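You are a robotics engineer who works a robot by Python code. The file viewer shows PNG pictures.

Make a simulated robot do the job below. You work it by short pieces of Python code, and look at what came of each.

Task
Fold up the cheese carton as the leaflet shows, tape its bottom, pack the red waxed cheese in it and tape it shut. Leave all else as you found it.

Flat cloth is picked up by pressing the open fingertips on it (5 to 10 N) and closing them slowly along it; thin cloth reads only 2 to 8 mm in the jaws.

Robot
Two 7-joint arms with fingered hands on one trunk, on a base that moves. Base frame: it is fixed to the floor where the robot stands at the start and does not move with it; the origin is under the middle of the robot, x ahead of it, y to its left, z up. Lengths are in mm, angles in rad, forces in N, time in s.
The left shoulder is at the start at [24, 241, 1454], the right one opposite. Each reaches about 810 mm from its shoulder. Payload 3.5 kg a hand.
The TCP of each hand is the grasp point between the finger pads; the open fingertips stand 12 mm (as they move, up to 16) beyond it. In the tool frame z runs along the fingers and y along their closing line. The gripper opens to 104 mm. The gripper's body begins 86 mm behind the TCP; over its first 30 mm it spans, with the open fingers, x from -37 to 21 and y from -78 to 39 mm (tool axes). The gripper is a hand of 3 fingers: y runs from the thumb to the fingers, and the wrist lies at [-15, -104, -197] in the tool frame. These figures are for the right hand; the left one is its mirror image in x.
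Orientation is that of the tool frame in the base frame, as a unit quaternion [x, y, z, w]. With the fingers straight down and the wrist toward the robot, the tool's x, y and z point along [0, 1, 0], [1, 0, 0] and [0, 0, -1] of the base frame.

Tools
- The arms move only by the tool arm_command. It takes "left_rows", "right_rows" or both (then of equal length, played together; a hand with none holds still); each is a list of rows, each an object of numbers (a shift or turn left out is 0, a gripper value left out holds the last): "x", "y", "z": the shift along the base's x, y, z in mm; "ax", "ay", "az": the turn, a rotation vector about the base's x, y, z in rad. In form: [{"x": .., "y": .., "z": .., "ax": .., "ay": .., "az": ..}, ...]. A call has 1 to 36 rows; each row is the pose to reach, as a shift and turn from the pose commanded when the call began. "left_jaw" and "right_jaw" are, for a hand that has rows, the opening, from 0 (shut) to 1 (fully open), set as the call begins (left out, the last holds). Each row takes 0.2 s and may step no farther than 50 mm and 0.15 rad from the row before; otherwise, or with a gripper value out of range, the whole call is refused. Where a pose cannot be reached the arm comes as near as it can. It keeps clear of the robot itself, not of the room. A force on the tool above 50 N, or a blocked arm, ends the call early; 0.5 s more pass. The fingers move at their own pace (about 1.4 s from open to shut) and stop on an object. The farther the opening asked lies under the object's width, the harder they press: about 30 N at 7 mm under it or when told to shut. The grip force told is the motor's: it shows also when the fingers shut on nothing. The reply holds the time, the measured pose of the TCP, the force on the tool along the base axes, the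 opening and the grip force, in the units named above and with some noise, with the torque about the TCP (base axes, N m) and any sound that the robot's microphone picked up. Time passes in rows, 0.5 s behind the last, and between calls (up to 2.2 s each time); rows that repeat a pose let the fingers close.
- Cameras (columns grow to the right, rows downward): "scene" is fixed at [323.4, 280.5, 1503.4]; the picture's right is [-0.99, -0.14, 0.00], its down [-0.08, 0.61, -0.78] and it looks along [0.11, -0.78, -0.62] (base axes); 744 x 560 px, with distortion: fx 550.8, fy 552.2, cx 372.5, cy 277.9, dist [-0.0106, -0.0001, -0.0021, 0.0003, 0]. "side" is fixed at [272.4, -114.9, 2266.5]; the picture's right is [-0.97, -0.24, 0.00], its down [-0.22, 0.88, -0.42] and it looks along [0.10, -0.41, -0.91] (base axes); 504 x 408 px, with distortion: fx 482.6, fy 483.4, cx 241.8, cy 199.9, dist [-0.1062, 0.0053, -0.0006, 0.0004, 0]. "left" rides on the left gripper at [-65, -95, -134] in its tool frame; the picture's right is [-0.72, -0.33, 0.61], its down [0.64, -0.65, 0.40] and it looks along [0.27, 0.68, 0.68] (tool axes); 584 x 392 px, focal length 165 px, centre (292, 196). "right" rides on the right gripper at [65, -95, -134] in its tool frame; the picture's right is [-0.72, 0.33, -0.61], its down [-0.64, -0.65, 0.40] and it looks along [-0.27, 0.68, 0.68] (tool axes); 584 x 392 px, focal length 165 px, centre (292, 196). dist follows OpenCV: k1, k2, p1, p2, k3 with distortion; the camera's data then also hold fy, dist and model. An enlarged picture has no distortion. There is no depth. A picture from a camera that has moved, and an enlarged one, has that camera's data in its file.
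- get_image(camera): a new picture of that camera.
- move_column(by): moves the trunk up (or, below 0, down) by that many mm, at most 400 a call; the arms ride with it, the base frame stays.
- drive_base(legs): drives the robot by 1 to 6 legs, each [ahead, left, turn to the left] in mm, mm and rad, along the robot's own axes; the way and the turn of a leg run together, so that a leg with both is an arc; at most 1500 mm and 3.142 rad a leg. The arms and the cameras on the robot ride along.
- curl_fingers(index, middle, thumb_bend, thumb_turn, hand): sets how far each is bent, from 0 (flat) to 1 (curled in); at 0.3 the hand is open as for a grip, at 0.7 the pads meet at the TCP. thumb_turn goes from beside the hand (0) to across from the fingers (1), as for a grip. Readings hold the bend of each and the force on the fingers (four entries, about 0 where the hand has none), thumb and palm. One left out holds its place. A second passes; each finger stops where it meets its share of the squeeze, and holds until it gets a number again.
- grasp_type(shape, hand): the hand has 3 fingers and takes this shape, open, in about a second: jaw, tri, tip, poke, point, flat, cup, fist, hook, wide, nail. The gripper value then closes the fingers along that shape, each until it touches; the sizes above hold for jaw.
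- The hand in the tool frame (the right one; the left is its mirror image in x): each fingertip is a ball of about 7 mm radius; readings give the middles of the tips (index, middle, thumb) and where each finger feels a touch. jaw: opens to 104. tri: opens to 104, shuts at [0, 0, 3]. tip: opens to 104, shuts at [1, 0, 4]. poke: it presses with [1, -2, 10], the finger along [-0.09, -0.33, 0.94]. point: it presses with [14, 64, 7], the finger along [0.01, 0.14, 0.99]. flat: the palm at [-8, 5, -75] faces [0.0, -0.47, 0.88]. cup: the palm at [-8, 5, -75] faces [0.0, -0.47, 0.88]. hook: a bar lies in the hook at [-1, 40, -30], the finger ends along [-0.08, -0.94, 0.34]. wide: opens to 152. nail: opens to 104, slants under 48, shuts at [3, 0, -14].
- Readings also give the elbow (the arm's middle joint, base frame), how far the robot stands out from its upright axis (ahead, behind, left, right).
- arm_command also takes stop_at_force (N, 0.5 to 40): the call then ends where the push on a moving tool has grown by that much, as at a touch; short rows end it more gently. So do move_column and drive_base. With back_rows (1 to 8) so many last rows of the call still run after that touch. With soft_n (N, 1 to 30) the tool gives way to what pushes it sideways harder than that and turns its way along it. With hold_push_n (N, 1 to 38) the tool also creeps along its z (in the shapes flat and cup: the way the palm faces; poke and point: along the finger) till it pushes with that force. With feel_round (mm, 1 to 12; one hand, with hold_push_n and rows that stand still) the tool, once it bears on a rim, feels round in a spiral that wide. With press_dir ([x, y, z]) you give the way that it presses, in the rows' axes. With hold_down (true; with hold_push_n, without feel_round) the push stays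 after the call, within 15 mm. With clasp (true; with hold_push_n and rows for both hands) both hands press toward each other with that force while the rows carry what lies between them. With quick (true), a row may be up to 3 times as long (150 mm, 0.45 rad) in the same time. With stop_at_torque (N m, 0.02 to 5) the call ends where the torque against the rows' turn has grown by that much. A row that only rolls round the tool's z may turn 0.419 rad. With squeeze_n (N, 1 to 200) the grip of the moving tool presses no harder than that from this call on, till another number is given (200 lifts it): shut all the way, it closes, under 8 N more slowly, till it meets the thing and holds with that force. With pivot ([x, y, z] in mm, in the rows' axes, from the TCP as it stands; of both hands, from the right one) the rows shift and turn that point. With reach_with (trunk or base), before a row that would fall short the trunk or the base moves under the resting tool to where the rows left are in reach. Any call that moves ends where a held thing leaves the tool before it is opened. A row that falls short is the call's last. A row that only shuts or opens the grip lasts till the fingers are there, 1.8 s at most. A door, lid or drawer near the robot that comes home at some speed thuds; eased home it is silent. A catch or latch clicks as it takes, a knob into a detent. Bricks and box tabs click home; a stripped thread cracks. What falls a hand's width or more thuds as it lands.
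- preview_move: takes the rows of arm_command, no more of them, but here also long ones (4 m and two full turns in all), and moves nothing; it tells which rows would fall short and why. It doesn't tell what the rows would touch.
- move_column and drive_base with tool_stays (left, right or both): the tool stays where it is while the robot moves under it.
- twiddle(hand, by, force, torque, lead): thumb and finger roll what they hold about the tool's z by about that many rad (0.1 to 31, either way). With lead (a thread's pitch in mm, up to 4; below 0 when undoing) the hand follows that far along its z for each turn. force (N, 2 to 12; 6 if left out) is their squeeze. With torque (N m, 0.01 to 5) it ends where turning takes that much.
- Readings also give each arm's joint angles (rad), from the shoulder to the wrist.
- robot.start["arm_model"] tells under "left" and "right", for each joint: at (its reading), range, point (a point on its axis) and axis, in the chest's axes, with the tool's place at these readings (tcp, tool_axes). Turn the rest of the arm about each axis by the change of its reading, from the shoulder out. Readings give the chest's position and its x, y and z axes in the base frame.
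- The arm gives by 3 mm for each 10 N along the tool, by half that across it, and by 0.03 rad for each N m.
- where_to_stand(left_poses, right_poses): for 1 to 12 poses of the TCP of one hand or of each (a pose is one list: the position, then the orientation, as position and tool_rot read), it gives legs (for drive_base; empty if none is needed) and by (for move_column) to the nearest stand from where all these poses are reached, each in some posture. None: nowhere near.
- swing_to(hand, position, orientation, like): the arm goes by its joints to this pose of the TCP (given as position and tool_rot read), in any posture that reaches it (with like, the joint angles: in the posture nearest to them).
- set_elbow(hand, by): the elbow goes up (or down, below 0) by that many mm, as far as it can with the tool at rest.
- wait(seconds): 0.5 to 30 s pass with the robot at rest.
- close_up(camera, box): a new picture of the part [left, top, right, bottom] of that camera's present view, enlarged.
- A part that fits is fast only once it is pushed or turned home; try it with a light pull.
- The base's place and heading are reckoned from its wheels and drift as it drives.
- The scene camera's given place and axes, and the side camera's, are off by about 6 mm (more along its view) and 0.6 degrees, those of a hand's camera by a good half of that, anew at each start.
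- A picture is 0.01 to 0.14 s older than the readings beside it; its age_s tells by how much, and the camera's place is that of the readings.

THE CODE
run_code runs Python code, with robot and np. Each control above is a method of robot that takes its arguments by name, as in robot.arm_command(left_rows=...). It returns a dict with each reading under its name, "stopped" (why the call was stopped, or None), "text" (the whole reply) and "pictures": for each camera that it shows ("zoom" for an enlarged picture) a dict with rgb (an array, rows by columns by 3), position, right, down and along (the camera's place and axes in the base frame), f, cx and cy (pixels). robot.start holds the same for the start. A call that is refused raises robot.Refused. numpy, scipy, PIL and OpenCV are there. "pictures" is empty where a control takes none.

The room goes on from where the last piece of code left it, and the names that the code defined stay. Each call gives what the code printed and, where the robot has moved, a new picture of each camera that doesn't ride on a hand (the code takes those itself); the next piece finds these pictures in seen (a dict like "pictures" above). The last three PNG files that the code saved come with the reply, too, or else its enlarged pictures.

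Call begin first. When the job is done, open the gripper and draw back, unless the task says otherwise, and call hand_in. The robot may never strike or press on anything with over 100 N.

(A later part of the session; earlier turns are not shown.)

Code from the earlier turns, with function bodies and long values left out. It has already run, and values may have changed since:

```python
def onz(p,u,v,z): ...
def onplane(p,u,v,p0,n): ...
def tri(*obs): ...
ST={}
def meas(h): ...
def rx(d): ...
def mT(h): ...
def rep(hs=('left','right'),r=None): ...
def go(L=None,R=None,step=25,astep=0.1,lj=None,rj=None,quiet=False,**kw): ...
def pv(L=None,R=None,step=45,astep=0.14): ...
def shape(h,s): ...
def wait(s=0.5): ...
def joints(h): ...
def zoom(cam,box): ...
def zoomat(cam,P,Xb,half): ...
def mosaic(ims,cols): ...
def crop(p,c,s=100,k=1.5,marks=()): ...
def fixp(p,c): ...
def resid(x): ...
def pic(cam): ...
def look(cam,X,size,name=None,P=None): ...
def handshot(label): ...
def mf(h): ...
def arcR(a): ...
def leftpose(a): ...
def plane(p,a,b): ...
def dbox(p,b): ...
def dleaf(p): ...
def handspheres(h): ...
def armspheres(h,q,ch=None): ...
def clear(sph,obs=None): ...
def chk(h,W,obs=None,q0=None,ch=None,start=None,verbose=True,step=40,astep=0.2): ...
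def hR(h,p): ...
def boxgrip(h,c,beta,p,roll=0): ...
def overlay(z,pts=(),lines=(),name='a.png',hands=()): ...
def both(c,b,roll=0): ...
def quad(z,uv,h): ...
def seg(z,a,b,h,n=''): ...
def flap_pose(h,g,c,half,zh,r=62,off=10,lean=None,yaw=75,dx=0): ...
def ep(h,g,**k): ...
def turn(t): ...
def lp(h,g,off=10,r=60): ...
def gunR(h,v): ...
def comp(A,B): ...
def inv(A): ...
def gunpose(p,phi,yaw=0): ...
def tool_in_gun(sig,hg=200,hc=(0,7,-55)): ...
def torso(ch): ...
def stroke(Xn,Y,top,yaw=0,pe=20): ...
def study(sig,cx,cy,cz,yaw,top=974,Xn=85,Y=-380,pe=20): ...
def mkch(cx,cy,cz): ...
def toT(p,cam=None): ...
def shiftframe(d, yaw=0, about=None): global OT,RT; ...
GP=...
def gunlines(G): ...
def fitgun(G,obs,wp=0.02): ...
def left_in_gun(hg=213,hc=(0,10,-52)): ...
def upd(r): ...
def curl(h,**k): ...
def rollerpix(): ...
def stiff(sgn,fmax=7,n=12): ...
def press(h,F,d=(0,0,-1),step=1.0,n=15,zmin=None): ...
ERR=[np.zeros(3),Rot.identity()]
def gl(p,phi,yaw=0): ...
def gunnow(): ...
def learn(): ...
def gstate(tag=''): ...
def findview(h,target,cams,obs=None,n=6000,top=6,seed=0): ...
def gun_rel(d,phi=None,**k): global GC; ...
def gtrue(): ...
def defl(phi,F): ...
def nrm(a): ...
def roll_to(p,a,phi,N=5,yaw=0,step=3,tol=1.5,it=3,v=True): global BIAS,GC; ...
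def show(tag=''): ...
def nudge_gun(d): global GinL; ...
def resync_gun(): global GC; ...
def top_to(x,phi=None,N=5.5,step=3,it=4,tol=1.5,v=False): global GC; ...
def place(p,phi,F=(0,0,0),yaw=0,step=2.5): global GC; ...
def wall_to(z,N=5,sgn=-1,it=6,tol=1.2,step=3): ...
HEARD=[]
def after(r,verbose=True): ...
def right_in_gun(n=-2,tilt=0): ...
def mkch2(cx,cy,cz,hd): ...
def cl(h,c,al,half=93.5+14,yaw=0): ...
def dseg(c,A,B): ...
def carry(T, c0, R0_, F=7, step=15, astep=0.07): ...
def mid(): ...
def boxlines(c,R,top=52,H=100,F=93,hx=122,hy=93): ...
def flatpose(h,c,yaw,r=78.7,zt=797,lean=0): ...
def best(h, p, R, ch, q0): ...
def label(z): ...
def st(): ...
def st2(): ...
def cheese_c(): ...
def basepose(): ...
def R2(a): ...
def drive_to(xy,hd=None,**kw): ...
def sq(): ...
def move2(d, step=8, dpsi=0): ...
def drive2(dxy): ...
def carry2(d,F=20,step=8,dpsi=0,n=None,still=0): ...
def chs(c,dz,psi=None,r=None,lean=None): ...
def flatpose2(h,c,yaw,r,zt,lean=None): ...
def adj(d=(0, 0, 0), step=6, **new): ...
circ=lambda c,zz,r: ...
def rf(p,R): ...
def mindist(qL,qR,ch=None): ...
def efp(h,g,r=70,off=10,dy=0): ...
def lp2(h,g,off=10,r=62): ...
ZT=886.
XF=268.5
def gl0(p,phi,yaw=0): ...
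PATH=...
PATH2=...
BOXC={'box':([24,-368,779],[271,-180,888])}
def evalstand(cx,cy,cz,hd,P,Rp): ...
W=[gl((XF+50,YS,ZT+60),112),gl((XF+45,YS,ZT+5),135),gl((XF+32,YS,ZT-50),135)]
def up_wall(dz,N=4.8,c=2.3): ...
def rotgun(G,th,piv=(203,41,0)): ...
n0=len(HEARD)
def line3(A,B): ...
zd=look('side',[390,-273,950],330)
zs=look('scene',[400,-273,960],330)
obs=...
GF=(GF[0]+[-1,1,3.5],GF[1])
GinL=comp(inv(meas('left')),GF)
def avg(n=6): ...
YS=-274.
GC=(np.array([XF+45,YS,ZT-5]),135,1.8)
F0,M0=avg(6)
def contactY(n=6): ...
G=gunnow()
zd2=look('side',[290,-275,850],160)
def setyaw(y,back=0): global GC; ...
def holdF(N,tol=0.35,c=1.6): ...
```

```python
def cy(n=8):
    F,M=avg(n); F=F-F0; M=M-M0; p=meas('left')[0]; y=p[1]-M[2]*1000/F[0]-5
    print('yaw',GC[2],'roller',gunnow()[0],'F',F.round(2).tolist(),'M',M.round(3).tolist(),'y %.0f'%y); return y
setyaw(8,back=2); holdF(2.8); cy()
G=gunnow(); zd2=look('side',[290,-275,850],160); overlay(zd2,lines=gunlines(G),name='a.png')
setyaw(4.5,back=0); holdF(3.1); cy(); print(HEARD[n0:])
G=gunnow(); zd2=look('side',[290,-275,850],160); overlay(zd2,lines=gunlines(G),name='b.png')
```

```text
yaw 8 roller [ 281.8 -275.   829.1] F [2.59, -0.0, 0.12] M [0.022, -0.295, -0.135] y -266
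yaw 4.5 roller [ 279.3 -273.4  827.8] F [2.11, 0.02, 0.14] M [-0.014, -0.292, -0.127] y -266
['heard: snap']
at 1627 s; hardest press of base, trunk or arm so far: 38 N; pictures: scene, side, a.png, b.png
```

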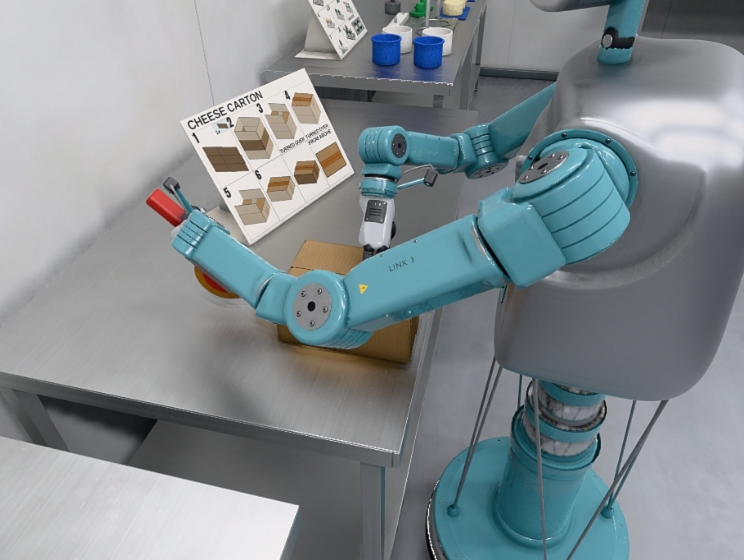

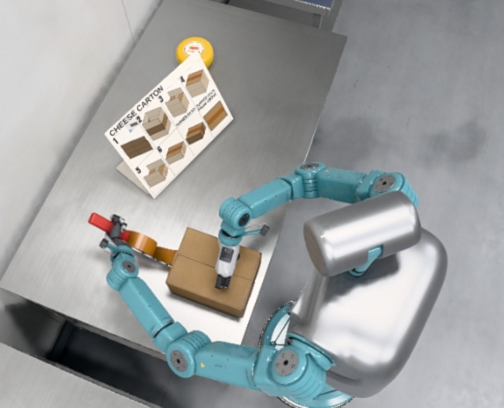

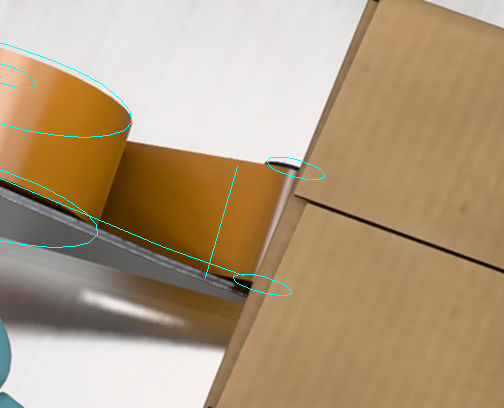

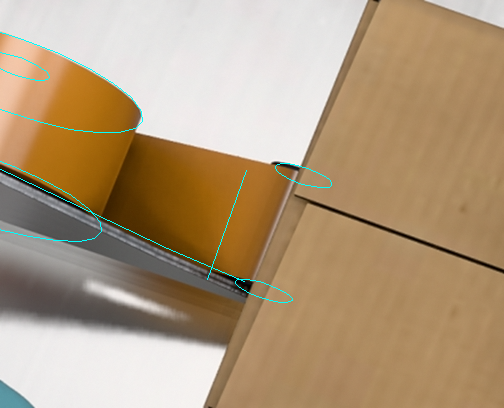

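```python
def Fw(n=2):
    F,M=avg(n); M=M-M0; g=gunnow()[0]; p=meas('left')[0]; lev=(p[2]-g[2])/1000; f=-M[1]/lev
    print('cmd',GC[0],'roller',g,'Fm %.1f'%f,'F',(F-F0).round(1).tolist(),'y %.0f'%(p[1]-M[2]*1000/f-5),'R',mf('right')); return f
n0=len(HEARD)
setyaw(3.5,back=0)
for i in range(8):
    f=Fw(1)
    if f>5.3: break
    gun_rel([-1.5,0,0],step=1.5)
Fw(4)
for i in range(2):
    gun_rel([-0.5,0,10],step=2.5); f=Fw(3)
    if f<5.2: gun_rel([-min(2,(5.8-f)*1.5),0,0],step=1.5); Fw(1)
print(HEARD[n0:],ST['left_fingertips'],ST['left_finger forces'])
G=gunnow(); zd2=look('side',[290,-275,860],160); overlay(zd2,lines=gunlines(G),name='b.png')
```

```text
cmd [ 277.4 -274.   829. ] roller [ 280.6 -276.   827.5] Fm 1.8 F [2.0, 0.0, -0.1] y -257 R [-1.3  0.1 15.4]
cmd [ 275.9 -274.   829. ] roller [ 279.  -275.2  827.9] Fm 2.7 F [3.3, -0.6, -0.1] y -299 R [-0.5  0.6 15.6]
cmd [ 274.4 -274.   829. ] roller [ 277.9 -275.4  826.5] Fm 3.2 F [4.1, 0.0, 0.5] y -280 R [-1.1  0.4 15.4]
  !! heard: rip
cmd [ 272.9 -274.   829. ] roller [ 277.1 -274.4  826.9] Fm 3.7 F [4.0, 0.0, 0.4] y -284 R [-1.3 -0.2 15.8]
cmd [ 271.4 -274.   829. ] roller [ 277.2 -273.4  827.8] Fm 4.4 F [5.0, -0.1, 0.1] y -290 R [-1.3  0.2 15.8]
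  !! heard: rip
cmd [ 269.9 -274.   829. ] roller [ 275.2 -273.6  826.9] Fm 4.8 F [5.4, -0.0, 0.1] y -282 R [-1.1 -0.2 15.7]
cmd [ 268.4 -274.   829. ] roller [ 273.4 -272.3  827.4] Fm 5.0 F [6.1, 0.3, 0.7] y -274 R [-1.5  0.1 15.6]
cmd [ 266.9 -274.   829. ] roller [ 274.1 -272.3  827.6] Fm 5.3 F [6.1, 0.3, -0.1] y -283 R [-1.3 -0.2 15.5]
cmd [ 266.9 -274.   829. ] roller [ 274.1 -272.3  827.6] Fm 5.4 F [6.2, -0.0, 0.1] y -284 R [-1.5 -0.2 15.8]
  !! heard: rip
cmd [ 266.4 -274.   839. ] roller [ 272.5 -273.   835.8] Fm 6.1 F [5.4, 0.3, 0.2] y -295 R [-1.3  0.1 15.1]
  !! heard: snap, rip
cmd [ 265.9 -274.   849. ] roller [ 272.  -273.2  845.7] Fm 5.9 F [5.6, 0.1, 0.0] y -291 R [-1.  -0.2 15.8]
['heard: rip', 'heard: rip', 'heard: rip', 'heard: snap, rip'] [[-4.5, -13.1, -32.1], [10.4, -7.6, -52.0], [-19.3, 26.8, -22.5]] [24.8, 46.4, 0.0, 0.1, 59.4, 27.4]
at 1643 s; hardest press of base, trunk or arm so far: 38 N; pictures: scene, side, b.png
```

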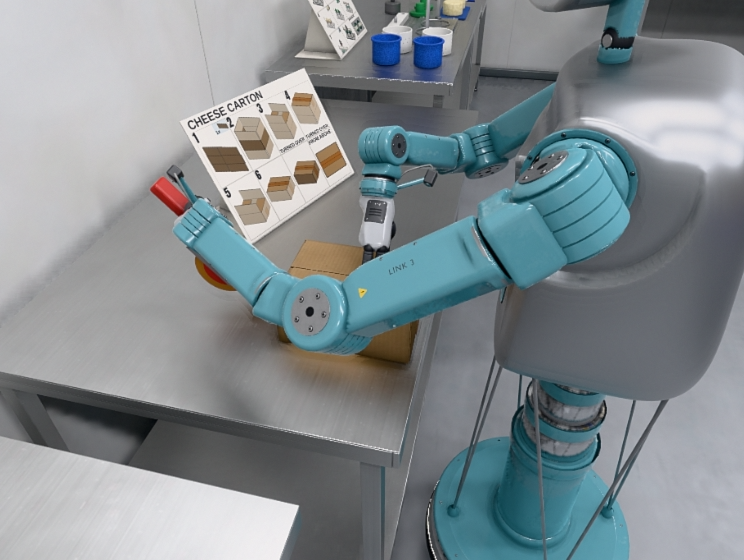

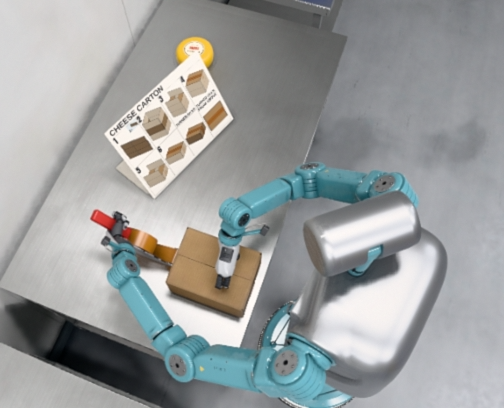

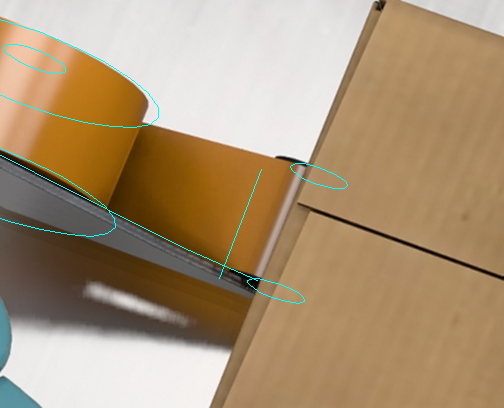

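```python
n0=len(HEARD)
GC=(GC[0]+[0,0,5],135,5.5); go(L=[gl(*GC)],step=2.5,astep=0.012,quiet=True); Fw(4)
gun_rel([0,0,10],step=2.5); Fw(3)
gun_rel([0,0,10],step=2.5); Fw(3)
print(HEARD[n0:],ST['left_fingertips'],ST['left_finger forces'])
G=gunnow(); zd2=look('side',[290,-275,870],160); overlay(zd2,lines=gunlines(G),name='b.png')
zr=look('right',[285,-273,880],160,'c.png')
```

```text
cmd [ 265.9 -274.   854. ] roller [ 272.1 -272.9  850. ] Fm 6.1 F [5.5, 0.0, 0.2] y -272 R [-1.3  0.3 15.1]
  !! heard: rip
cmd [ 265.9 -274.   864. ] roller [ 270.8 -272.6  861.5] Fm 6.4 F [5.3, -0.0, 0.0] y -274 R [-1.4  0.4 15.5]
cmd [ 265.9 -274.   874. ] roller [ 271.4 -273.5  870.4] Fm 6.0 F [5.1, 0.4, 0.2] y -265 R [-1.4  0.1 16.1]
['heard: rip'] [[-4.5, -13.1, -32.1], [10.4, -7.6, -52.0], [-19.3, 26.8, -22.5]] [25.3, 46.1, 0.1, 0.0, 60.6, 27.0]
at 1652 s; hardest press of base, trunk or arm so far: 38 N; pictures: scene, side, b.png, c.png
```

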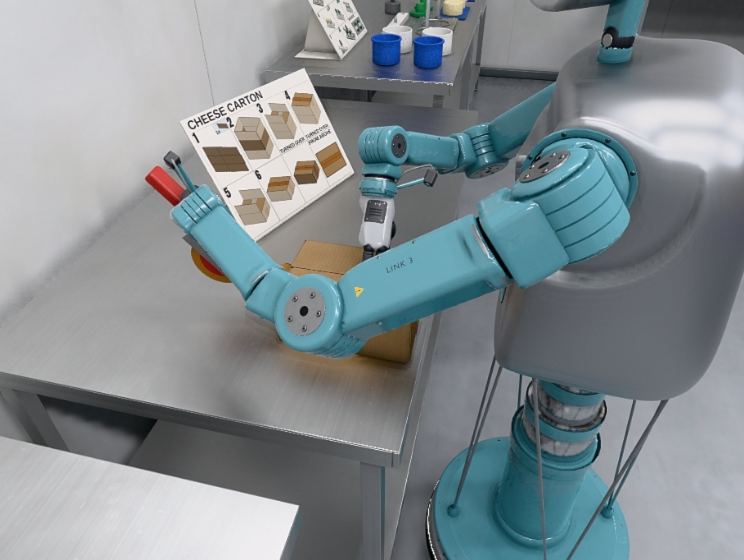

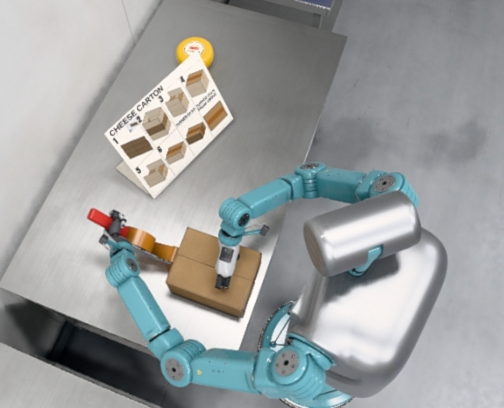

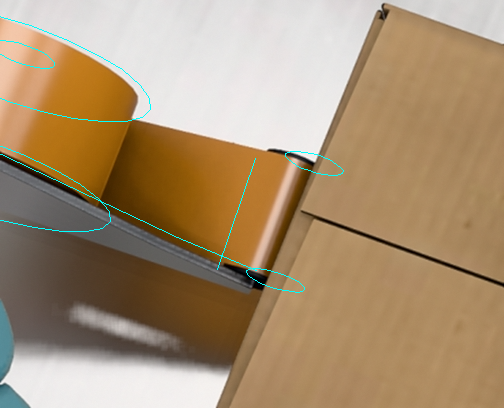

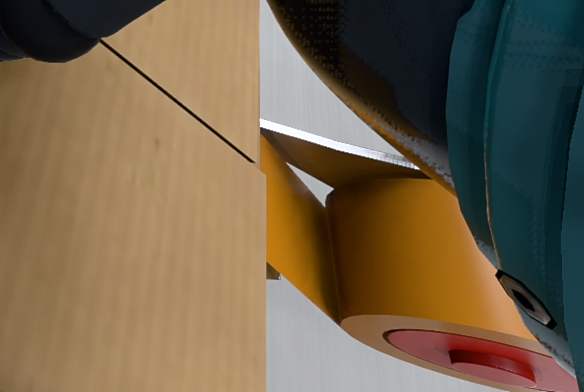

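```python
import inspect
print(GP); print(PATH); print(PATH2)
Fw(2)
G=gunnow(); 
z=look('side',[270,-274,880],260); overlay(z,lines=gunlines(G),name='a.png')
z=look('scene',[270,-274,880],300); overlay(z,lines=gunlines(G),name='b.png')
z=look('left',[275,-274,860],200,name='c.png')
```

```text
{'roller': [0, 0, -25], 'blade': [10.5, 25.8, -24], 'hub': [106.5, 60, -28.5], 'plate': [179.8, 18, 26.5], 'plate2': [181, 72.5, 26.5], 'roller2': [0, 0, 25], 'blade2': [10.5, 25.8, 24], 'hend': [298, 32.5, -1]}
[((328.5, -273.0, 946.0), 110), ((298.5, -273.0, 831.0), 135), ((280.5, -273.0, 831.0), 135), ((280.5, -273.0, 876.0), 130), ((273.5, -273.0, 911.0), 105), ((258.5, -273.0, 898.0), 88), ((208.5, -273.0, 898.0), 80), ((158.5, -273.0, 898.0), 72)]
[((158.5, -273.0, 898.0), 72), ((36.0, -273.0, 898.0), 68), ((8.0, -273.0, 894.0), 45), ((14.0, -273.0, 871.0), 24), ((14.0, -273.0, 823.0), 24), ((14.0, -273.0, 823.0), 46), ((-34.0, -273.0, 836.0), 52)]
cmd [ 265.9 -274.   874. ] roller [ 271.4 -273.5  870.4] Fm 6.1 F [5.4, 0.4, 0.2] y -272 R [-1.5  0.3 15.6]
at 1653 s; hardest press of base, trunk or arm so far: 38 N; pictures: scene, side, a.png, b.png, c.png
```

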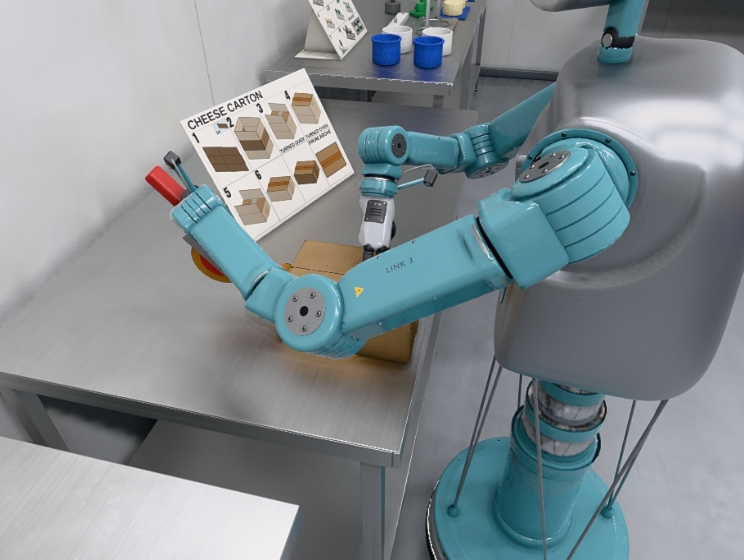

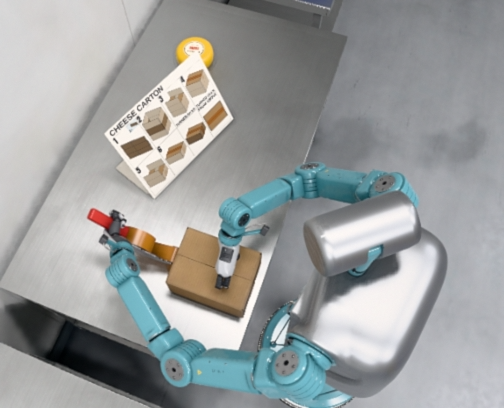

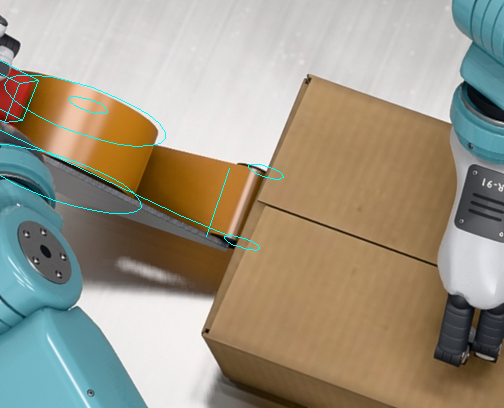

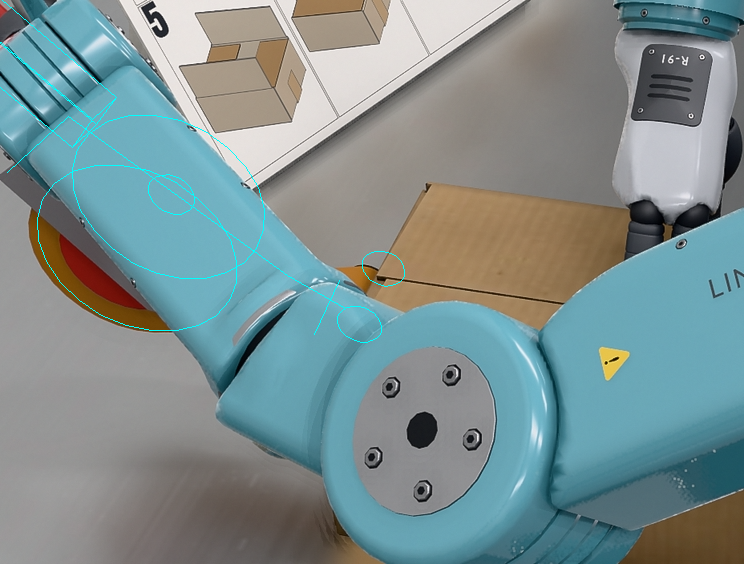

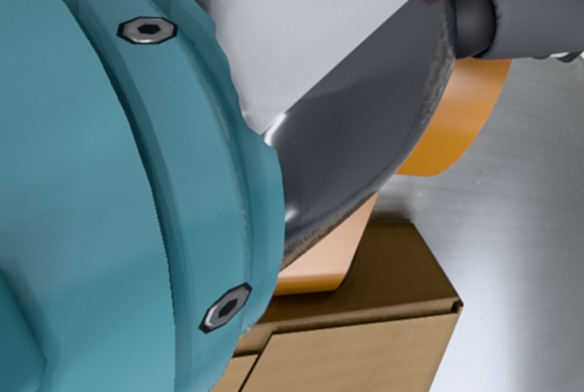

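```python
n0=len(HEARD)
for i in range(5):
    gun_rel([0,0,3],step=1.5); f=Fw(2)
    if mf('left')[2]>1.5: break
print(HEARD[n0:])
G=gunnow(); 
z=look('side',[270,-274,880],200); overlay(z,lines=gunlines(G),name='a.png')
z=look('scene',[270,-274,880],200); overlay(z,lines=gunlines(G),name='b.png')
z=look('left',[275,-274,870],200,name='c.png')
```

```text
cmd [ 265.9 -274.   877. ] roller [ 272.  -271.9  874.3] Fm 6.2 F [5.8, 0.0, -0.0] y -269 R [-1.5  0.3 15.9]
cmd [ 265.9 -274.   880. ] roller [ 272.  -271.4  876. ] Fm 5.9 F [4.9, 0.2, 0.1] y -265 R [-1.  -0.4 15.7]
  !! heard: rip
cmd [ 265.9 -274.   883. ] roller [ 270.9 -273.2  878.6] Fm 6.1 F [5.4, 0.0, 0.1] y -268 R [-1.6  0.2 15.6]
cmd [ 265.9 -274.   886. ] roller [ 271.5 -271.6  882.5] Fm 6.0 F [5.3, 0.1, -0.0] y -269 R [-1.6  0.2 15.7]
cmd [ 265.9 -274.   889. ] roller [ 270.7 -272.2  885.3] Fm 6.0 F [5.4, 0.1, 0.3] y -272 R [-1.3  0.  15.7]
['heard: rip']
at 1661 s; hardest press of base, trunk or arm so far: 38 N; pictures: scene, side, a.png, b.png, c.png
```

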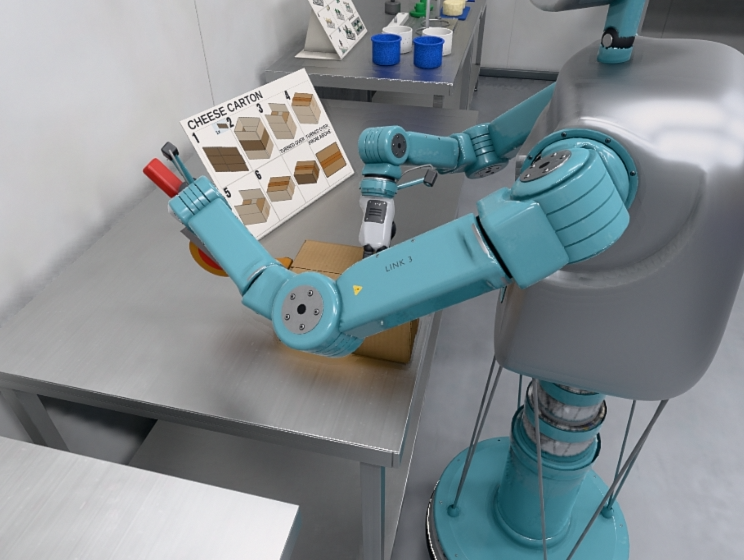

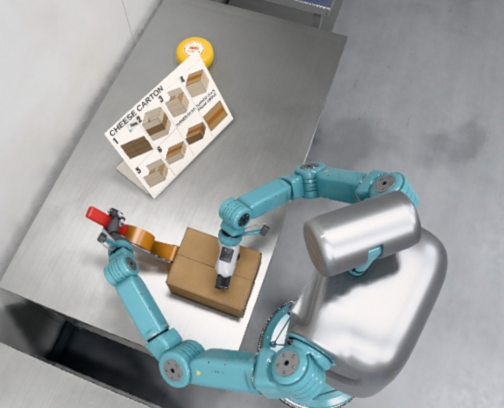

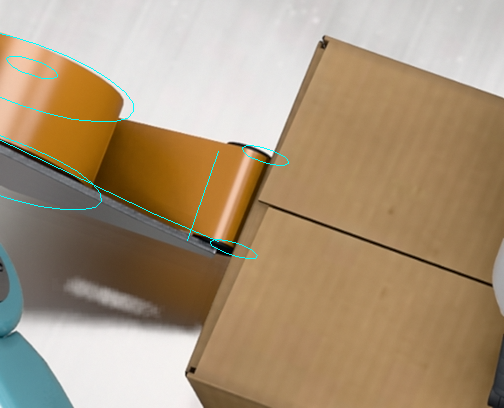

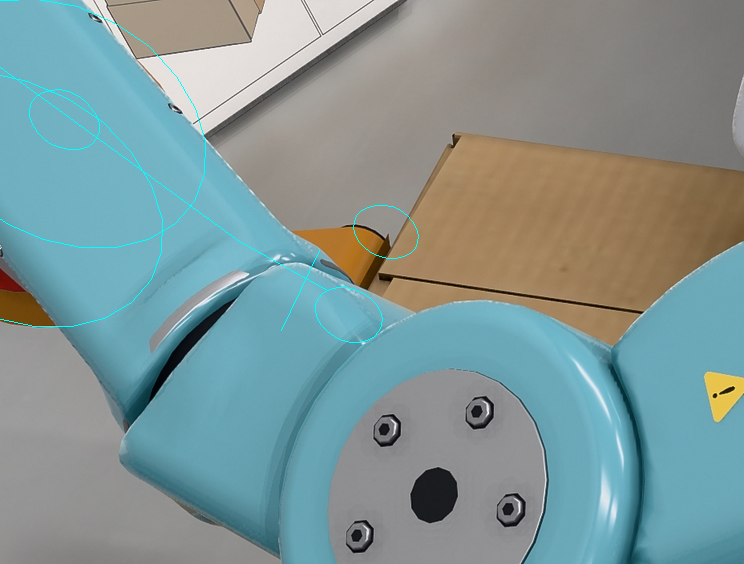

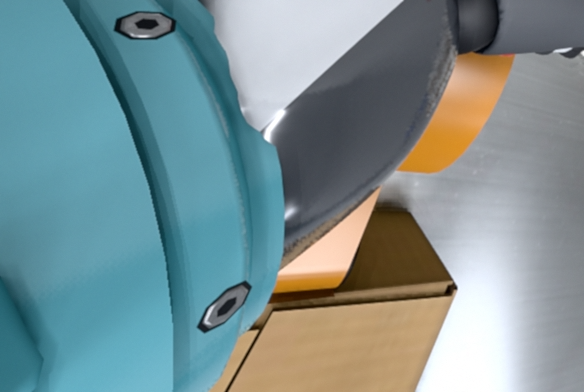

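```python
n0=len(HEARD)
for i in range(5):
    gun_rel([0,0,2],step=1.0); f=Fw(3)
    F,M=avg(2)
    if F[2]>0.9 or f<5.0: break
print(HEARD[n0:])
G=gunnow(); 
z=look('side',[270,-274,880],160); overlay(z,lines=gunlines(G),name='a.png')
z=look('scene',[270,-274,880],160); overlay(z,lines=gunlines(G),name='b.png')
z=look('left',[275,-274,870],200,name='c.png')
```

```text
cmd [ 265.9 -274.   891. ] roller [ 272.  -272.6  885.4] Fm 6.0 F [4.9, 0.5, 0.2] y -272 R [-1.4  0.2 15.9]
cmd [ 265.9 -274.   893. ] roller [ 270.5 -272.4  889.1] Fm 6.0 F [5.1, 0.1, 0.2] y -273 R [-1.4  0.6 15.6]
cmd [ 265.9 -274.   895. ] roller [ 270.9 -271.5  891.3] Fm 5.6 F [4.9, 0.3, 0.2] y -275 R [-1.2 -0.2 15.5]
cmd [ 265.9 -274.   897. ] roller [ 271.7 -270.4  893.8] Fm 5.7 F [5.4, 0.3, 0.1] y -264 R [-1.6 -0.3 15.6]
  !! heard: rip
cmd [ 265.9 -274.   899. ] roller [ 267.1 -273.5  899.7] Fm 0.0 F [0.3, -0.1, 0.1] y 187 R [-0.8 -0.1 15.4]
['heard: rip']
at 1677 s; hardest press of base, trunk or arm so far: 38 N; pictures: scene, side, a.png, b.png, c.png
```

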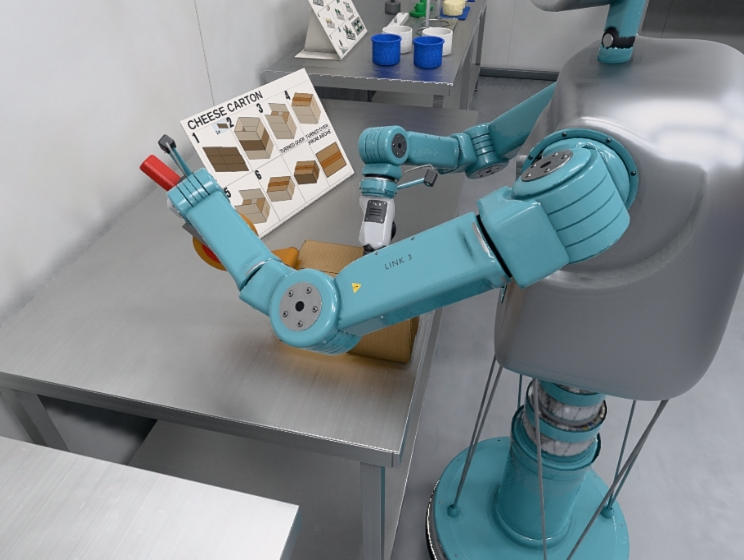

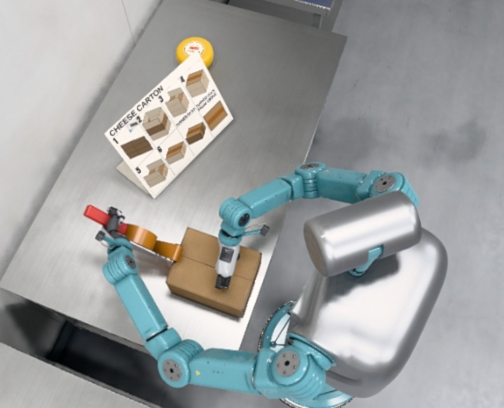

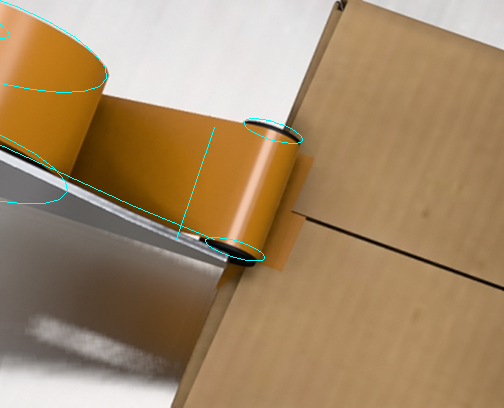

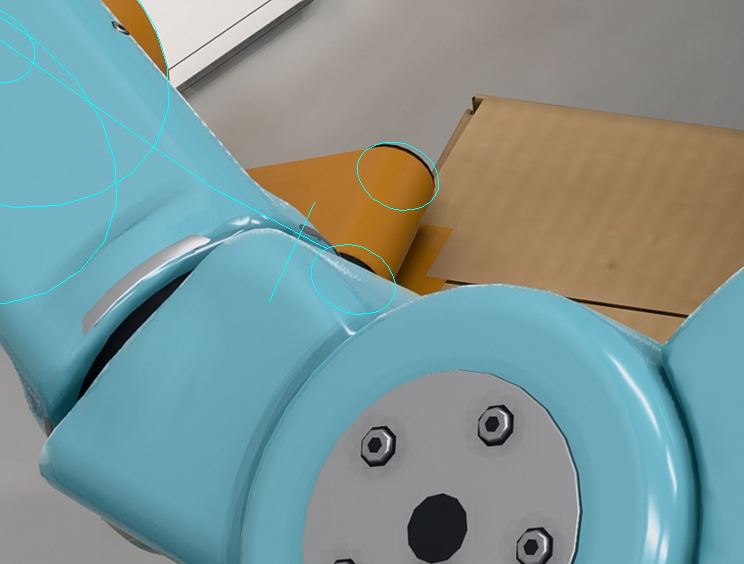

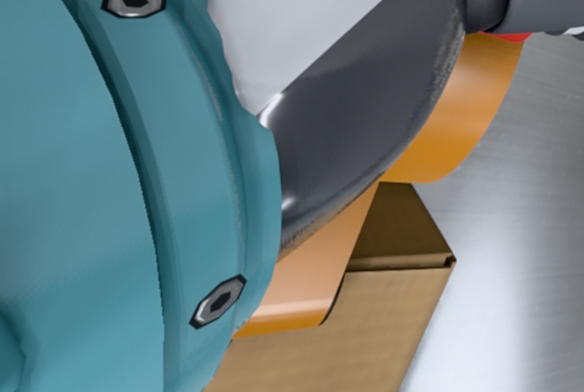

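```python
z=look('side',[270,-274,880],160)
print([onz(z,uv,886).round(1) for uv in [(312,158),(292,211),(305,217),(285,270)]])
W=[gl([266,-274,904],130,5),gl([265,-274,906],110,3.5),gl([264,-274,906],88,2)]
chk('left',W,BOXC); pv(L=W)
```

```text
Traceback (most recent call last):
  File "code222", line 2, in <module>
    print([onz(z,uv,886).round(1) for uv in [(312,158),(292,211),(305,217),(285,270)]])
           ~~~^^^^^^^^^^
TypeError: onz() missing 1 required positional argument: 'z'
at 1677 s; hardest press of base, trunk or arm so far: 38 N; pictures: 2154_zoom.png
```

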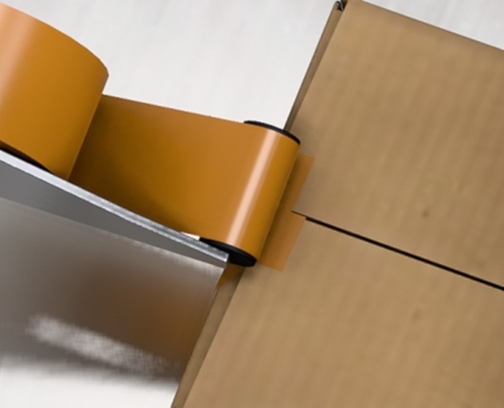

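```python
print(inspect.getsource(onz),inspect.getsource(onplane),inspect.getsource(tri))
print([onz(z,*uv,886).round(1) for uv in [(312,158),(292,211),(305,217),(285,270),(503,288)]])
W=[gl([266,-274,904],130,5),gl([265,-274,906],110,3.5),gl([264,-274,906],88,2)]
chk('left',W,BOXC); pv(L=W)
```

```text
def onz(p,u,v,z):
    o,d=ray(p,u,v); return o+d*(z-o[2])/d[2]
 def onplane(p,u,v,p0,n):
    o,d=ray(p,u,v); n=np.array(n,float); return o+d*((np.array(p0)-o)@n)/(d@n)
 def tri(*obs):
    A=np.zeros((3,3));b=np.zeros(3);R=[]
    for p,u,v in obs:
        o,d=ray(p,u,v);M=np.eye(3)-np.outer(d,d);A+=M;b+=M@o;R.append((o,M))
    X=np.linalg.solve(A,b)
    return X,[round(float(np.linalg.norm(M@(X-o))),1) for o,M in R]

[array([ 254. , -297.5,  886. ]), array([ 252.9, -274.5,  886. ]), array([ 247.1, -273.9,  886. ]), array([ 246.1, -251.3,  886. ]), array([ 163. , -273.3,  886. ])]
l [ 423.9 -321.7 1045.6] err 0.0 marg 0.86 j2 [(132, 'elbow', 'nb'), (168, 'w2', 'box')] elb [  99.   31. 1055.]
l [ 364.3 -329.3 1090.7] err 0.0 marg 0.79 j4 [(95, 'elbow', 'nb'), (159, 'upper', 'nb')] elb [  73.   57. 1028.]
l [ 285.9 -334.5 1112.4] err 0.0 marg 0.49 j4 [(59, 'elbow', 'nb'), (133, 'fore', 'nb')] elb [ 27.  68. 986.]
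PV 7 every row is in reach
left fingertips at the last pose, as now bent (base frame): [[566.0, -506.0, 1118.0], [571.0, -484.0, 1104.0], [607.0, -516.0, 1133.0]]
at 1677 s; hardest press of base, trunk or arm so far: 38 N; pictures: scene, side
```

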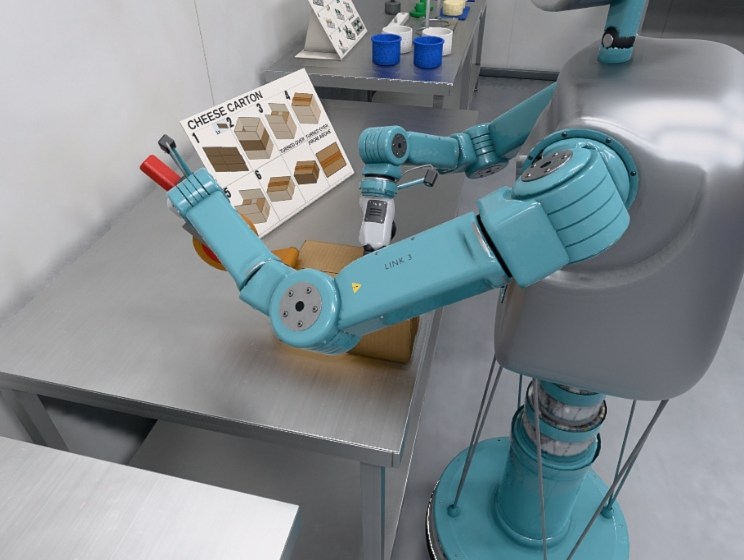

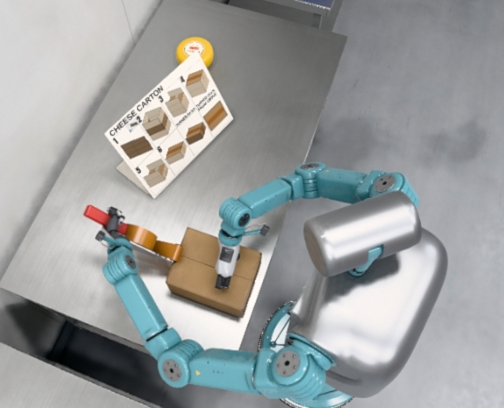

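```python
n0=len(HEARD)
go(L=[W[0]],step=2.5,astep=0.02,quiet=True); wait(.5); print(mf('left'),mT('left'))
go(L=W[1:],step=8,astep=0.035,quiet=True); GC=(np.array([264,-274,906.]),88,2)
print(avg(4),HEARD[n0:],gunnow()[0]); rep()
G=gunnow(); 
z1=look('side',[260,-274,900],200); overlay(z1,lines=gunlines(G),name='a.png')
z2=look('scene',[260,-274,900],200); overlay(z2,lines=gunlines(G),name='b.png')
z3=look('right',[260,-274,900],200); overlay(z3,lines=gunlines(G),name='c.png')
```

```text
[ 0.2 -0.1  0.2] [-0.3 -0.2 -0. ]
(array([ 0. ,  0.2, -0.1]), array([-0.3,  0.1,  0. ])) [] [ 263.9 -274.   906.1]
L p [ 286.6 -333.7 1111.9] err [ 0.7  0.8 -0.5] rot [-0.1  0.1  0.1] F [-0.8  1.2 -0.3] M [-0.26, 0.08, -0.02] w 29.9 g 74.1 ff [25.4, 39.4, 0.0, 0.0, 51.5, 32.9]
R p [  97.7 -271.1  897. ] err [-0.3  1.9  8. ] rot [0.1 0.2 0.2] F [-1.2  0.7 15.4] M [-0.03, 0.09, 0.07] w 55.3 g 0.4 ff [6.8, 0.5, 0.0, 0.0, 7.9, 0.0]
at 1687 s; hardest press of base, trunk or arm so far: 38 N; pictures: scene, side, a.png, b.png, c.png
```

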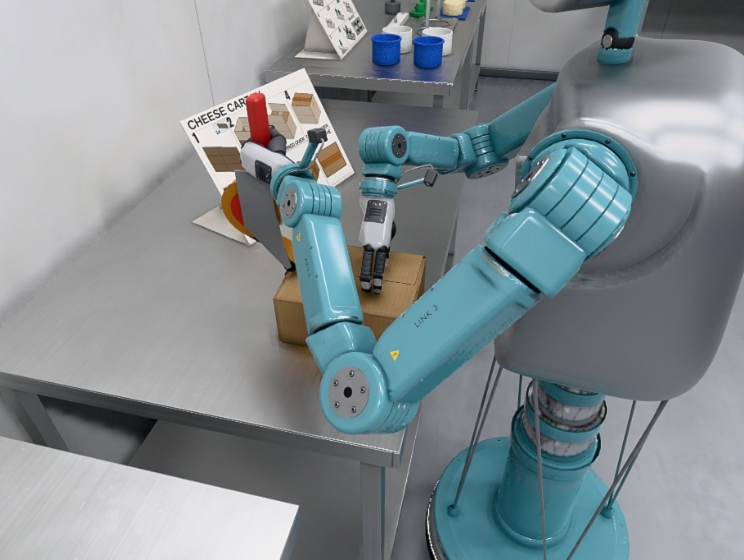

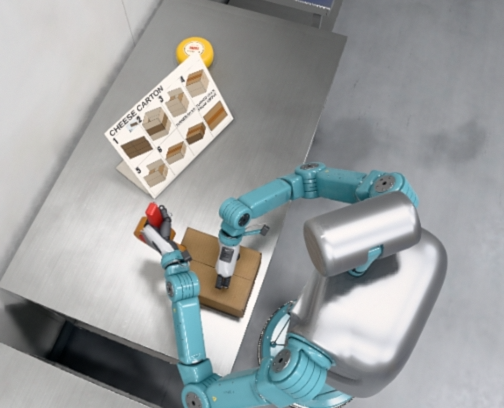

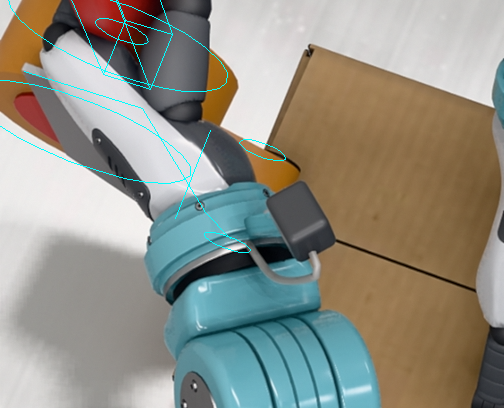

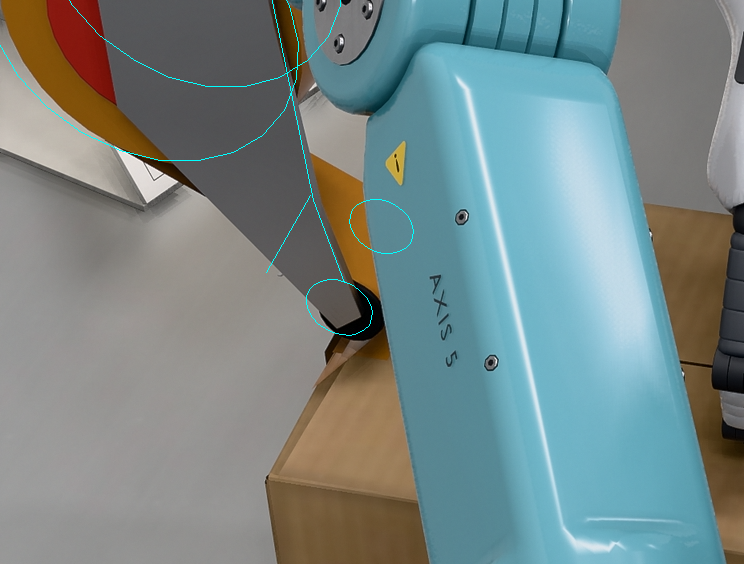

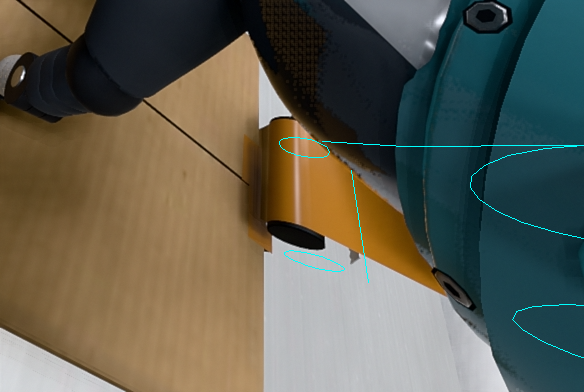

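```python
z2=look('scene',[262,-255,890],70,name='a.png')
z3=look('right',[255,-274,890],110,name='b.png')
z1=look('side',[255,-274,890],110,name='c.png')
```

```text
at 1687 s; hardest press of base, trunk or arm so far: 38 N; pictures: a.png, b.png, c.png
```

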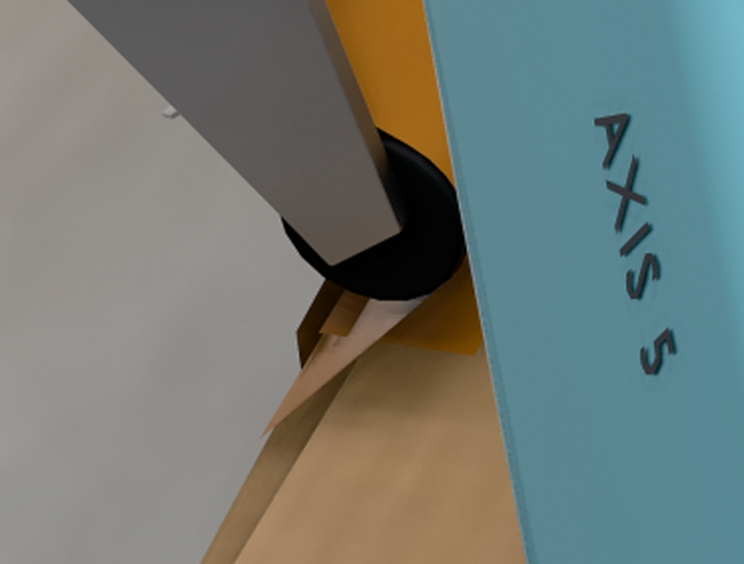

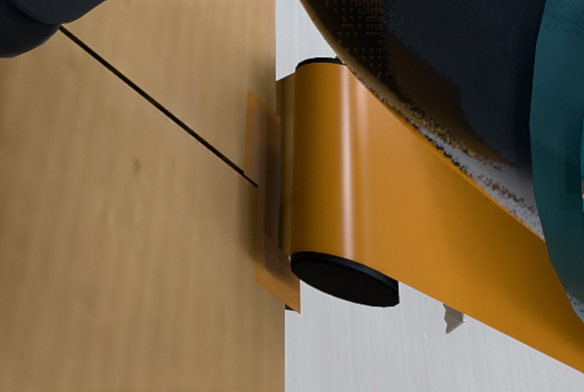

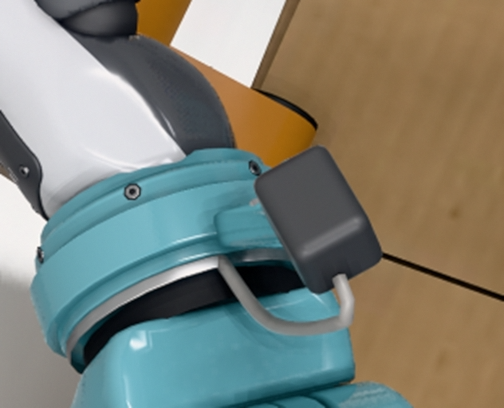

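```python
print('seam',[onz(z3,*uv,886).round(1) for uv in [(62,26),(256,185)]],'patch',[onz(z3,*uv,886).round(1) for uv in [(248,92),(256,282)]],'edge',[onz(z3,*uv,886).round(1) for uv in [(276,10),(285,385)]])
print('roller ends',[onz(z3,*uv,905).round(1) for uv in [(345,279),(345,75)]], z3['position'])
print('scene roller2',onplane(z2,375,212,[0,-249,0],[0,1,0]),'span corner',onplane(z2,262,436,[270,0,0],[1,0,0]),onz(z2,262,436,886),'patch',onz(z2,474,356,886),'edge',onz(z2,235,560,886))
```

```text
seam [array([ 163.3, -274.2,  886. ]), array([ 244.4, -275.9,  886. ])] patch [array([ 239.3, -252.6,  886. ]), array([ 245.5, -298.5,  886. ])] edge [array([ 252.6, -218.8,  886. ]), array([ 258.3, -315.5,  886. ])]
roller ends [array([ 253.7, -293. ,  905. ]), array([ 258.3, -239.1,  905. ])] [  32.  -365.1 1030.8]
scene roller2 [ 257.9 -249.   906. ] span corner [ 270.  -234.4  879.9] [ 266.6 -227.3  886. ] patch [ 246.7 -248.4  886. ] edge [ 261.2 -203.8  886. ]
at 1687 s; hardest press of base, trunk or arm so far: 38 N; pictures: none, as the robot has not moved
```

```python
G=gunnow(); G2=(G[0]+[-6,2,0],G[1])
overlay(z1,lines=gunlines(G2),name='a.png'); overlay(z2,lines=gunlines(G2),name='b.png'); overlay(z3,lines=gunlines((G2[0]+[-7,-2,0],G2[1])),name='c.png'); print(G[0],G[1].apply([0,0,1]))
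```

```text
[ 263.9 -274.   906.1] [-0.  1.  0.]
at 1687 s; hardest press of base, trunk or arm so far: 38 N; pictures: a.png, b.png, c.png
```

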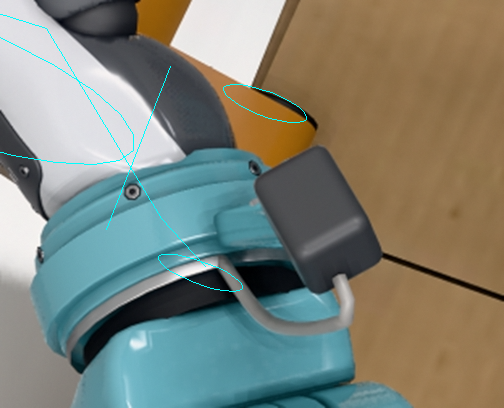

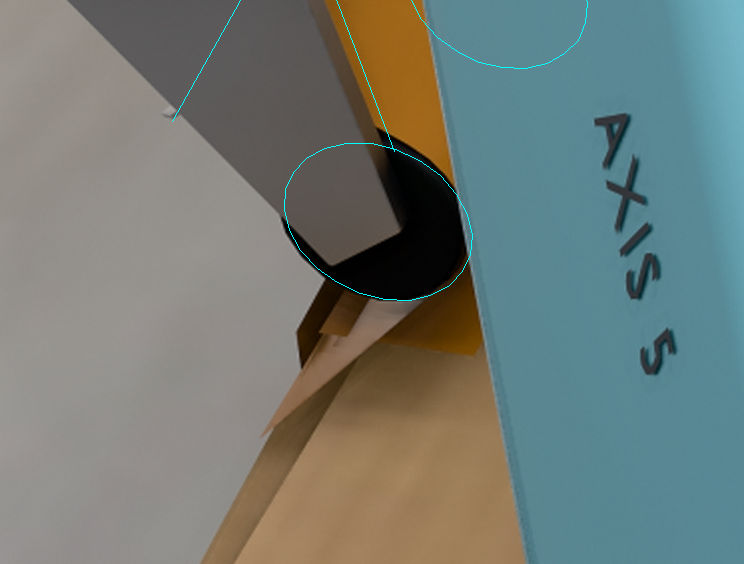

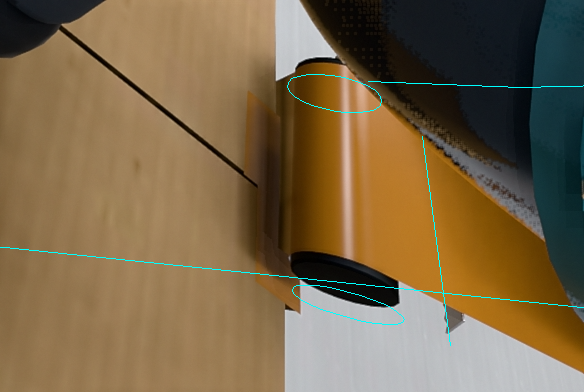

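```python
nudge_gun(np.array([-7.,2,0])); resync_gun(); print(GC)
ROLL=0
def gl(p,phi,yaw=0):
    G=gunpose(p,phi,yaw); G=(G[0],rx(ROLL)*G[1]); T=comp(G,inv(GinL)); return (T[0]-ERR[0],ERR[1].inv()*T[1])
GC=(np.array([246.,-275,906]),88,1); go(L=[gl(*GC)],step=2.5,astep=0.015,quiet=True); learn()
go(L=[gl(*GC)],step=2.5,astep=0.015,quiet=True)
F0,M0=avg(5); print(F0,M0.round(3).tolist(),gunnow()[0])
def Ft(n=2):
    F,M=avg(n); M=M-M0; F=F-F0; g=gunnow()[0]; p=meas('left')[0]; r=(g-[0,0,12]-p)/1000
    y=p[1]+1000*(M[0]+r[2]*F[1]*0)/max(F[2],0.5)
    print('cmd',GC[0],GC[1],'roller',g,'F',F.round(1).tolist(),'M',M.round(2).tolist(),'y %.0f'%y,'R',mf('right')); return F
n0=len(HEARD)
for i in range(14):
    gun_rel([0,0,-2 if i<3 else -1],step=1.0); F=Ft(2)
    if F[2]>5: break
print(HEARD[n0:])
z3=look('right',[235,-274,890],140,name='b.png'); z2=look('scene',[252,-255,890],100,name='a.png')
```

```text
(array([ 257.2, -274. ,  905.4]), 88, 2)
ERR [-1.7 -0.5 -0.2] [0.  0.3 0.2]
[-0.   0.  -0.1] [-0.259, 0.116, -0.004] [ 247.4 -274.4  906.3]
cmd [ 246. -275.  904.] 88 roller [ 248.2 -276.6  905.7] F [-0.1, 0.1, 0.4] M [0.02, 0.0, -0.01] y -303 R [-0.7  0.1 15.1]
cmd [ 246. -275.  902.] 88 roller [ 246.6 -273.4  902. ] F [0.2, -0.1, 0.0] M [-0.01, 0.0, -0.02] y -360 R [-0.5 -0.  15.1]
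cmd [ 246. -275.  900.] 88 roller [ 247.6 -276.9  901.6] F [0.2, 0.3, -0.1] M [0.02, 0.01, 0.01] y -294 R [-0.6 -0.1 15.4]
cmd [ 246. -275.  899.] 88 roller [ 247.5 -273.7  899.7] F [0.4, -0.0, 0.2] M [0.01, 0.03, -0.0] y -322 R [-0.4  0.3 15.1]
cmd [ 246. -275.  898.] 88 roller [ 246.8 -273.6  897.9] F [-0.1, -0.1, 0.2] M [0.01, 0.01, 0.01] y -321 R [-0.3  0.4 15. ]
cmd [ 246. -275.  897.] 88 roller [ 248.1 -273.7  896.8] F [-0.0, 0.1, 0.1] M [0.01, 0.03, -0.01] y -313 R [-0.5  0.2 15. ]
cmd [ 246. -275.  896.] 88 roller [ 248.8 -273.5  896.4] F [-0.3, 0.0, 0.3] M [-0.0, 0.01, -0.01] y -341 R [-0.8  0.3 15.5]
cmd [ 246. -275.  895.] 88 roller [ 248.1 -274.7  896.2] F [0.1, 0.2, 0.1] M [-0.0, 0.01, 0.0] y -342 R [-1.1  0.1 15.4]
cmd [ 246. -275.  894.] 88 roller [ 248.4 -274.7  895.3] F [0.2, -0.4, 0.2] M [0.03, 0.01, -0.02] y -282 R [-0.6  0.1 14.8]
cmd [ 246. -275.  893.] 88 roller [ 249.1 -273.8  894.2] F [0.4, 0.1, 0.2] M [0.04, 0.01, 0.01] y -252 R [-0.4  0.1 15.6]
  !! heard: rip
cmd [ 246. -275.  892.] 88 roller [ 248.3 -273.2  892.2] F [0.8, -0.3, 3.5] M [0.27, 0.03, -0.02] y -258 R [-0.   0.5 14.6]
cmd [ 246. -275.  891.] 88 roller [ 249.4 -274.2  893.2] F [1.1, -0.4, 5.5] M [0.39, 0.0, -0.03] y -264 R [ 0.1  0.4 14.7]
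['heard: rip']
at 1712 s; hardest press of base, trunk or arm so far: 38 N; pictures: scene, side, b.png, a.png
```

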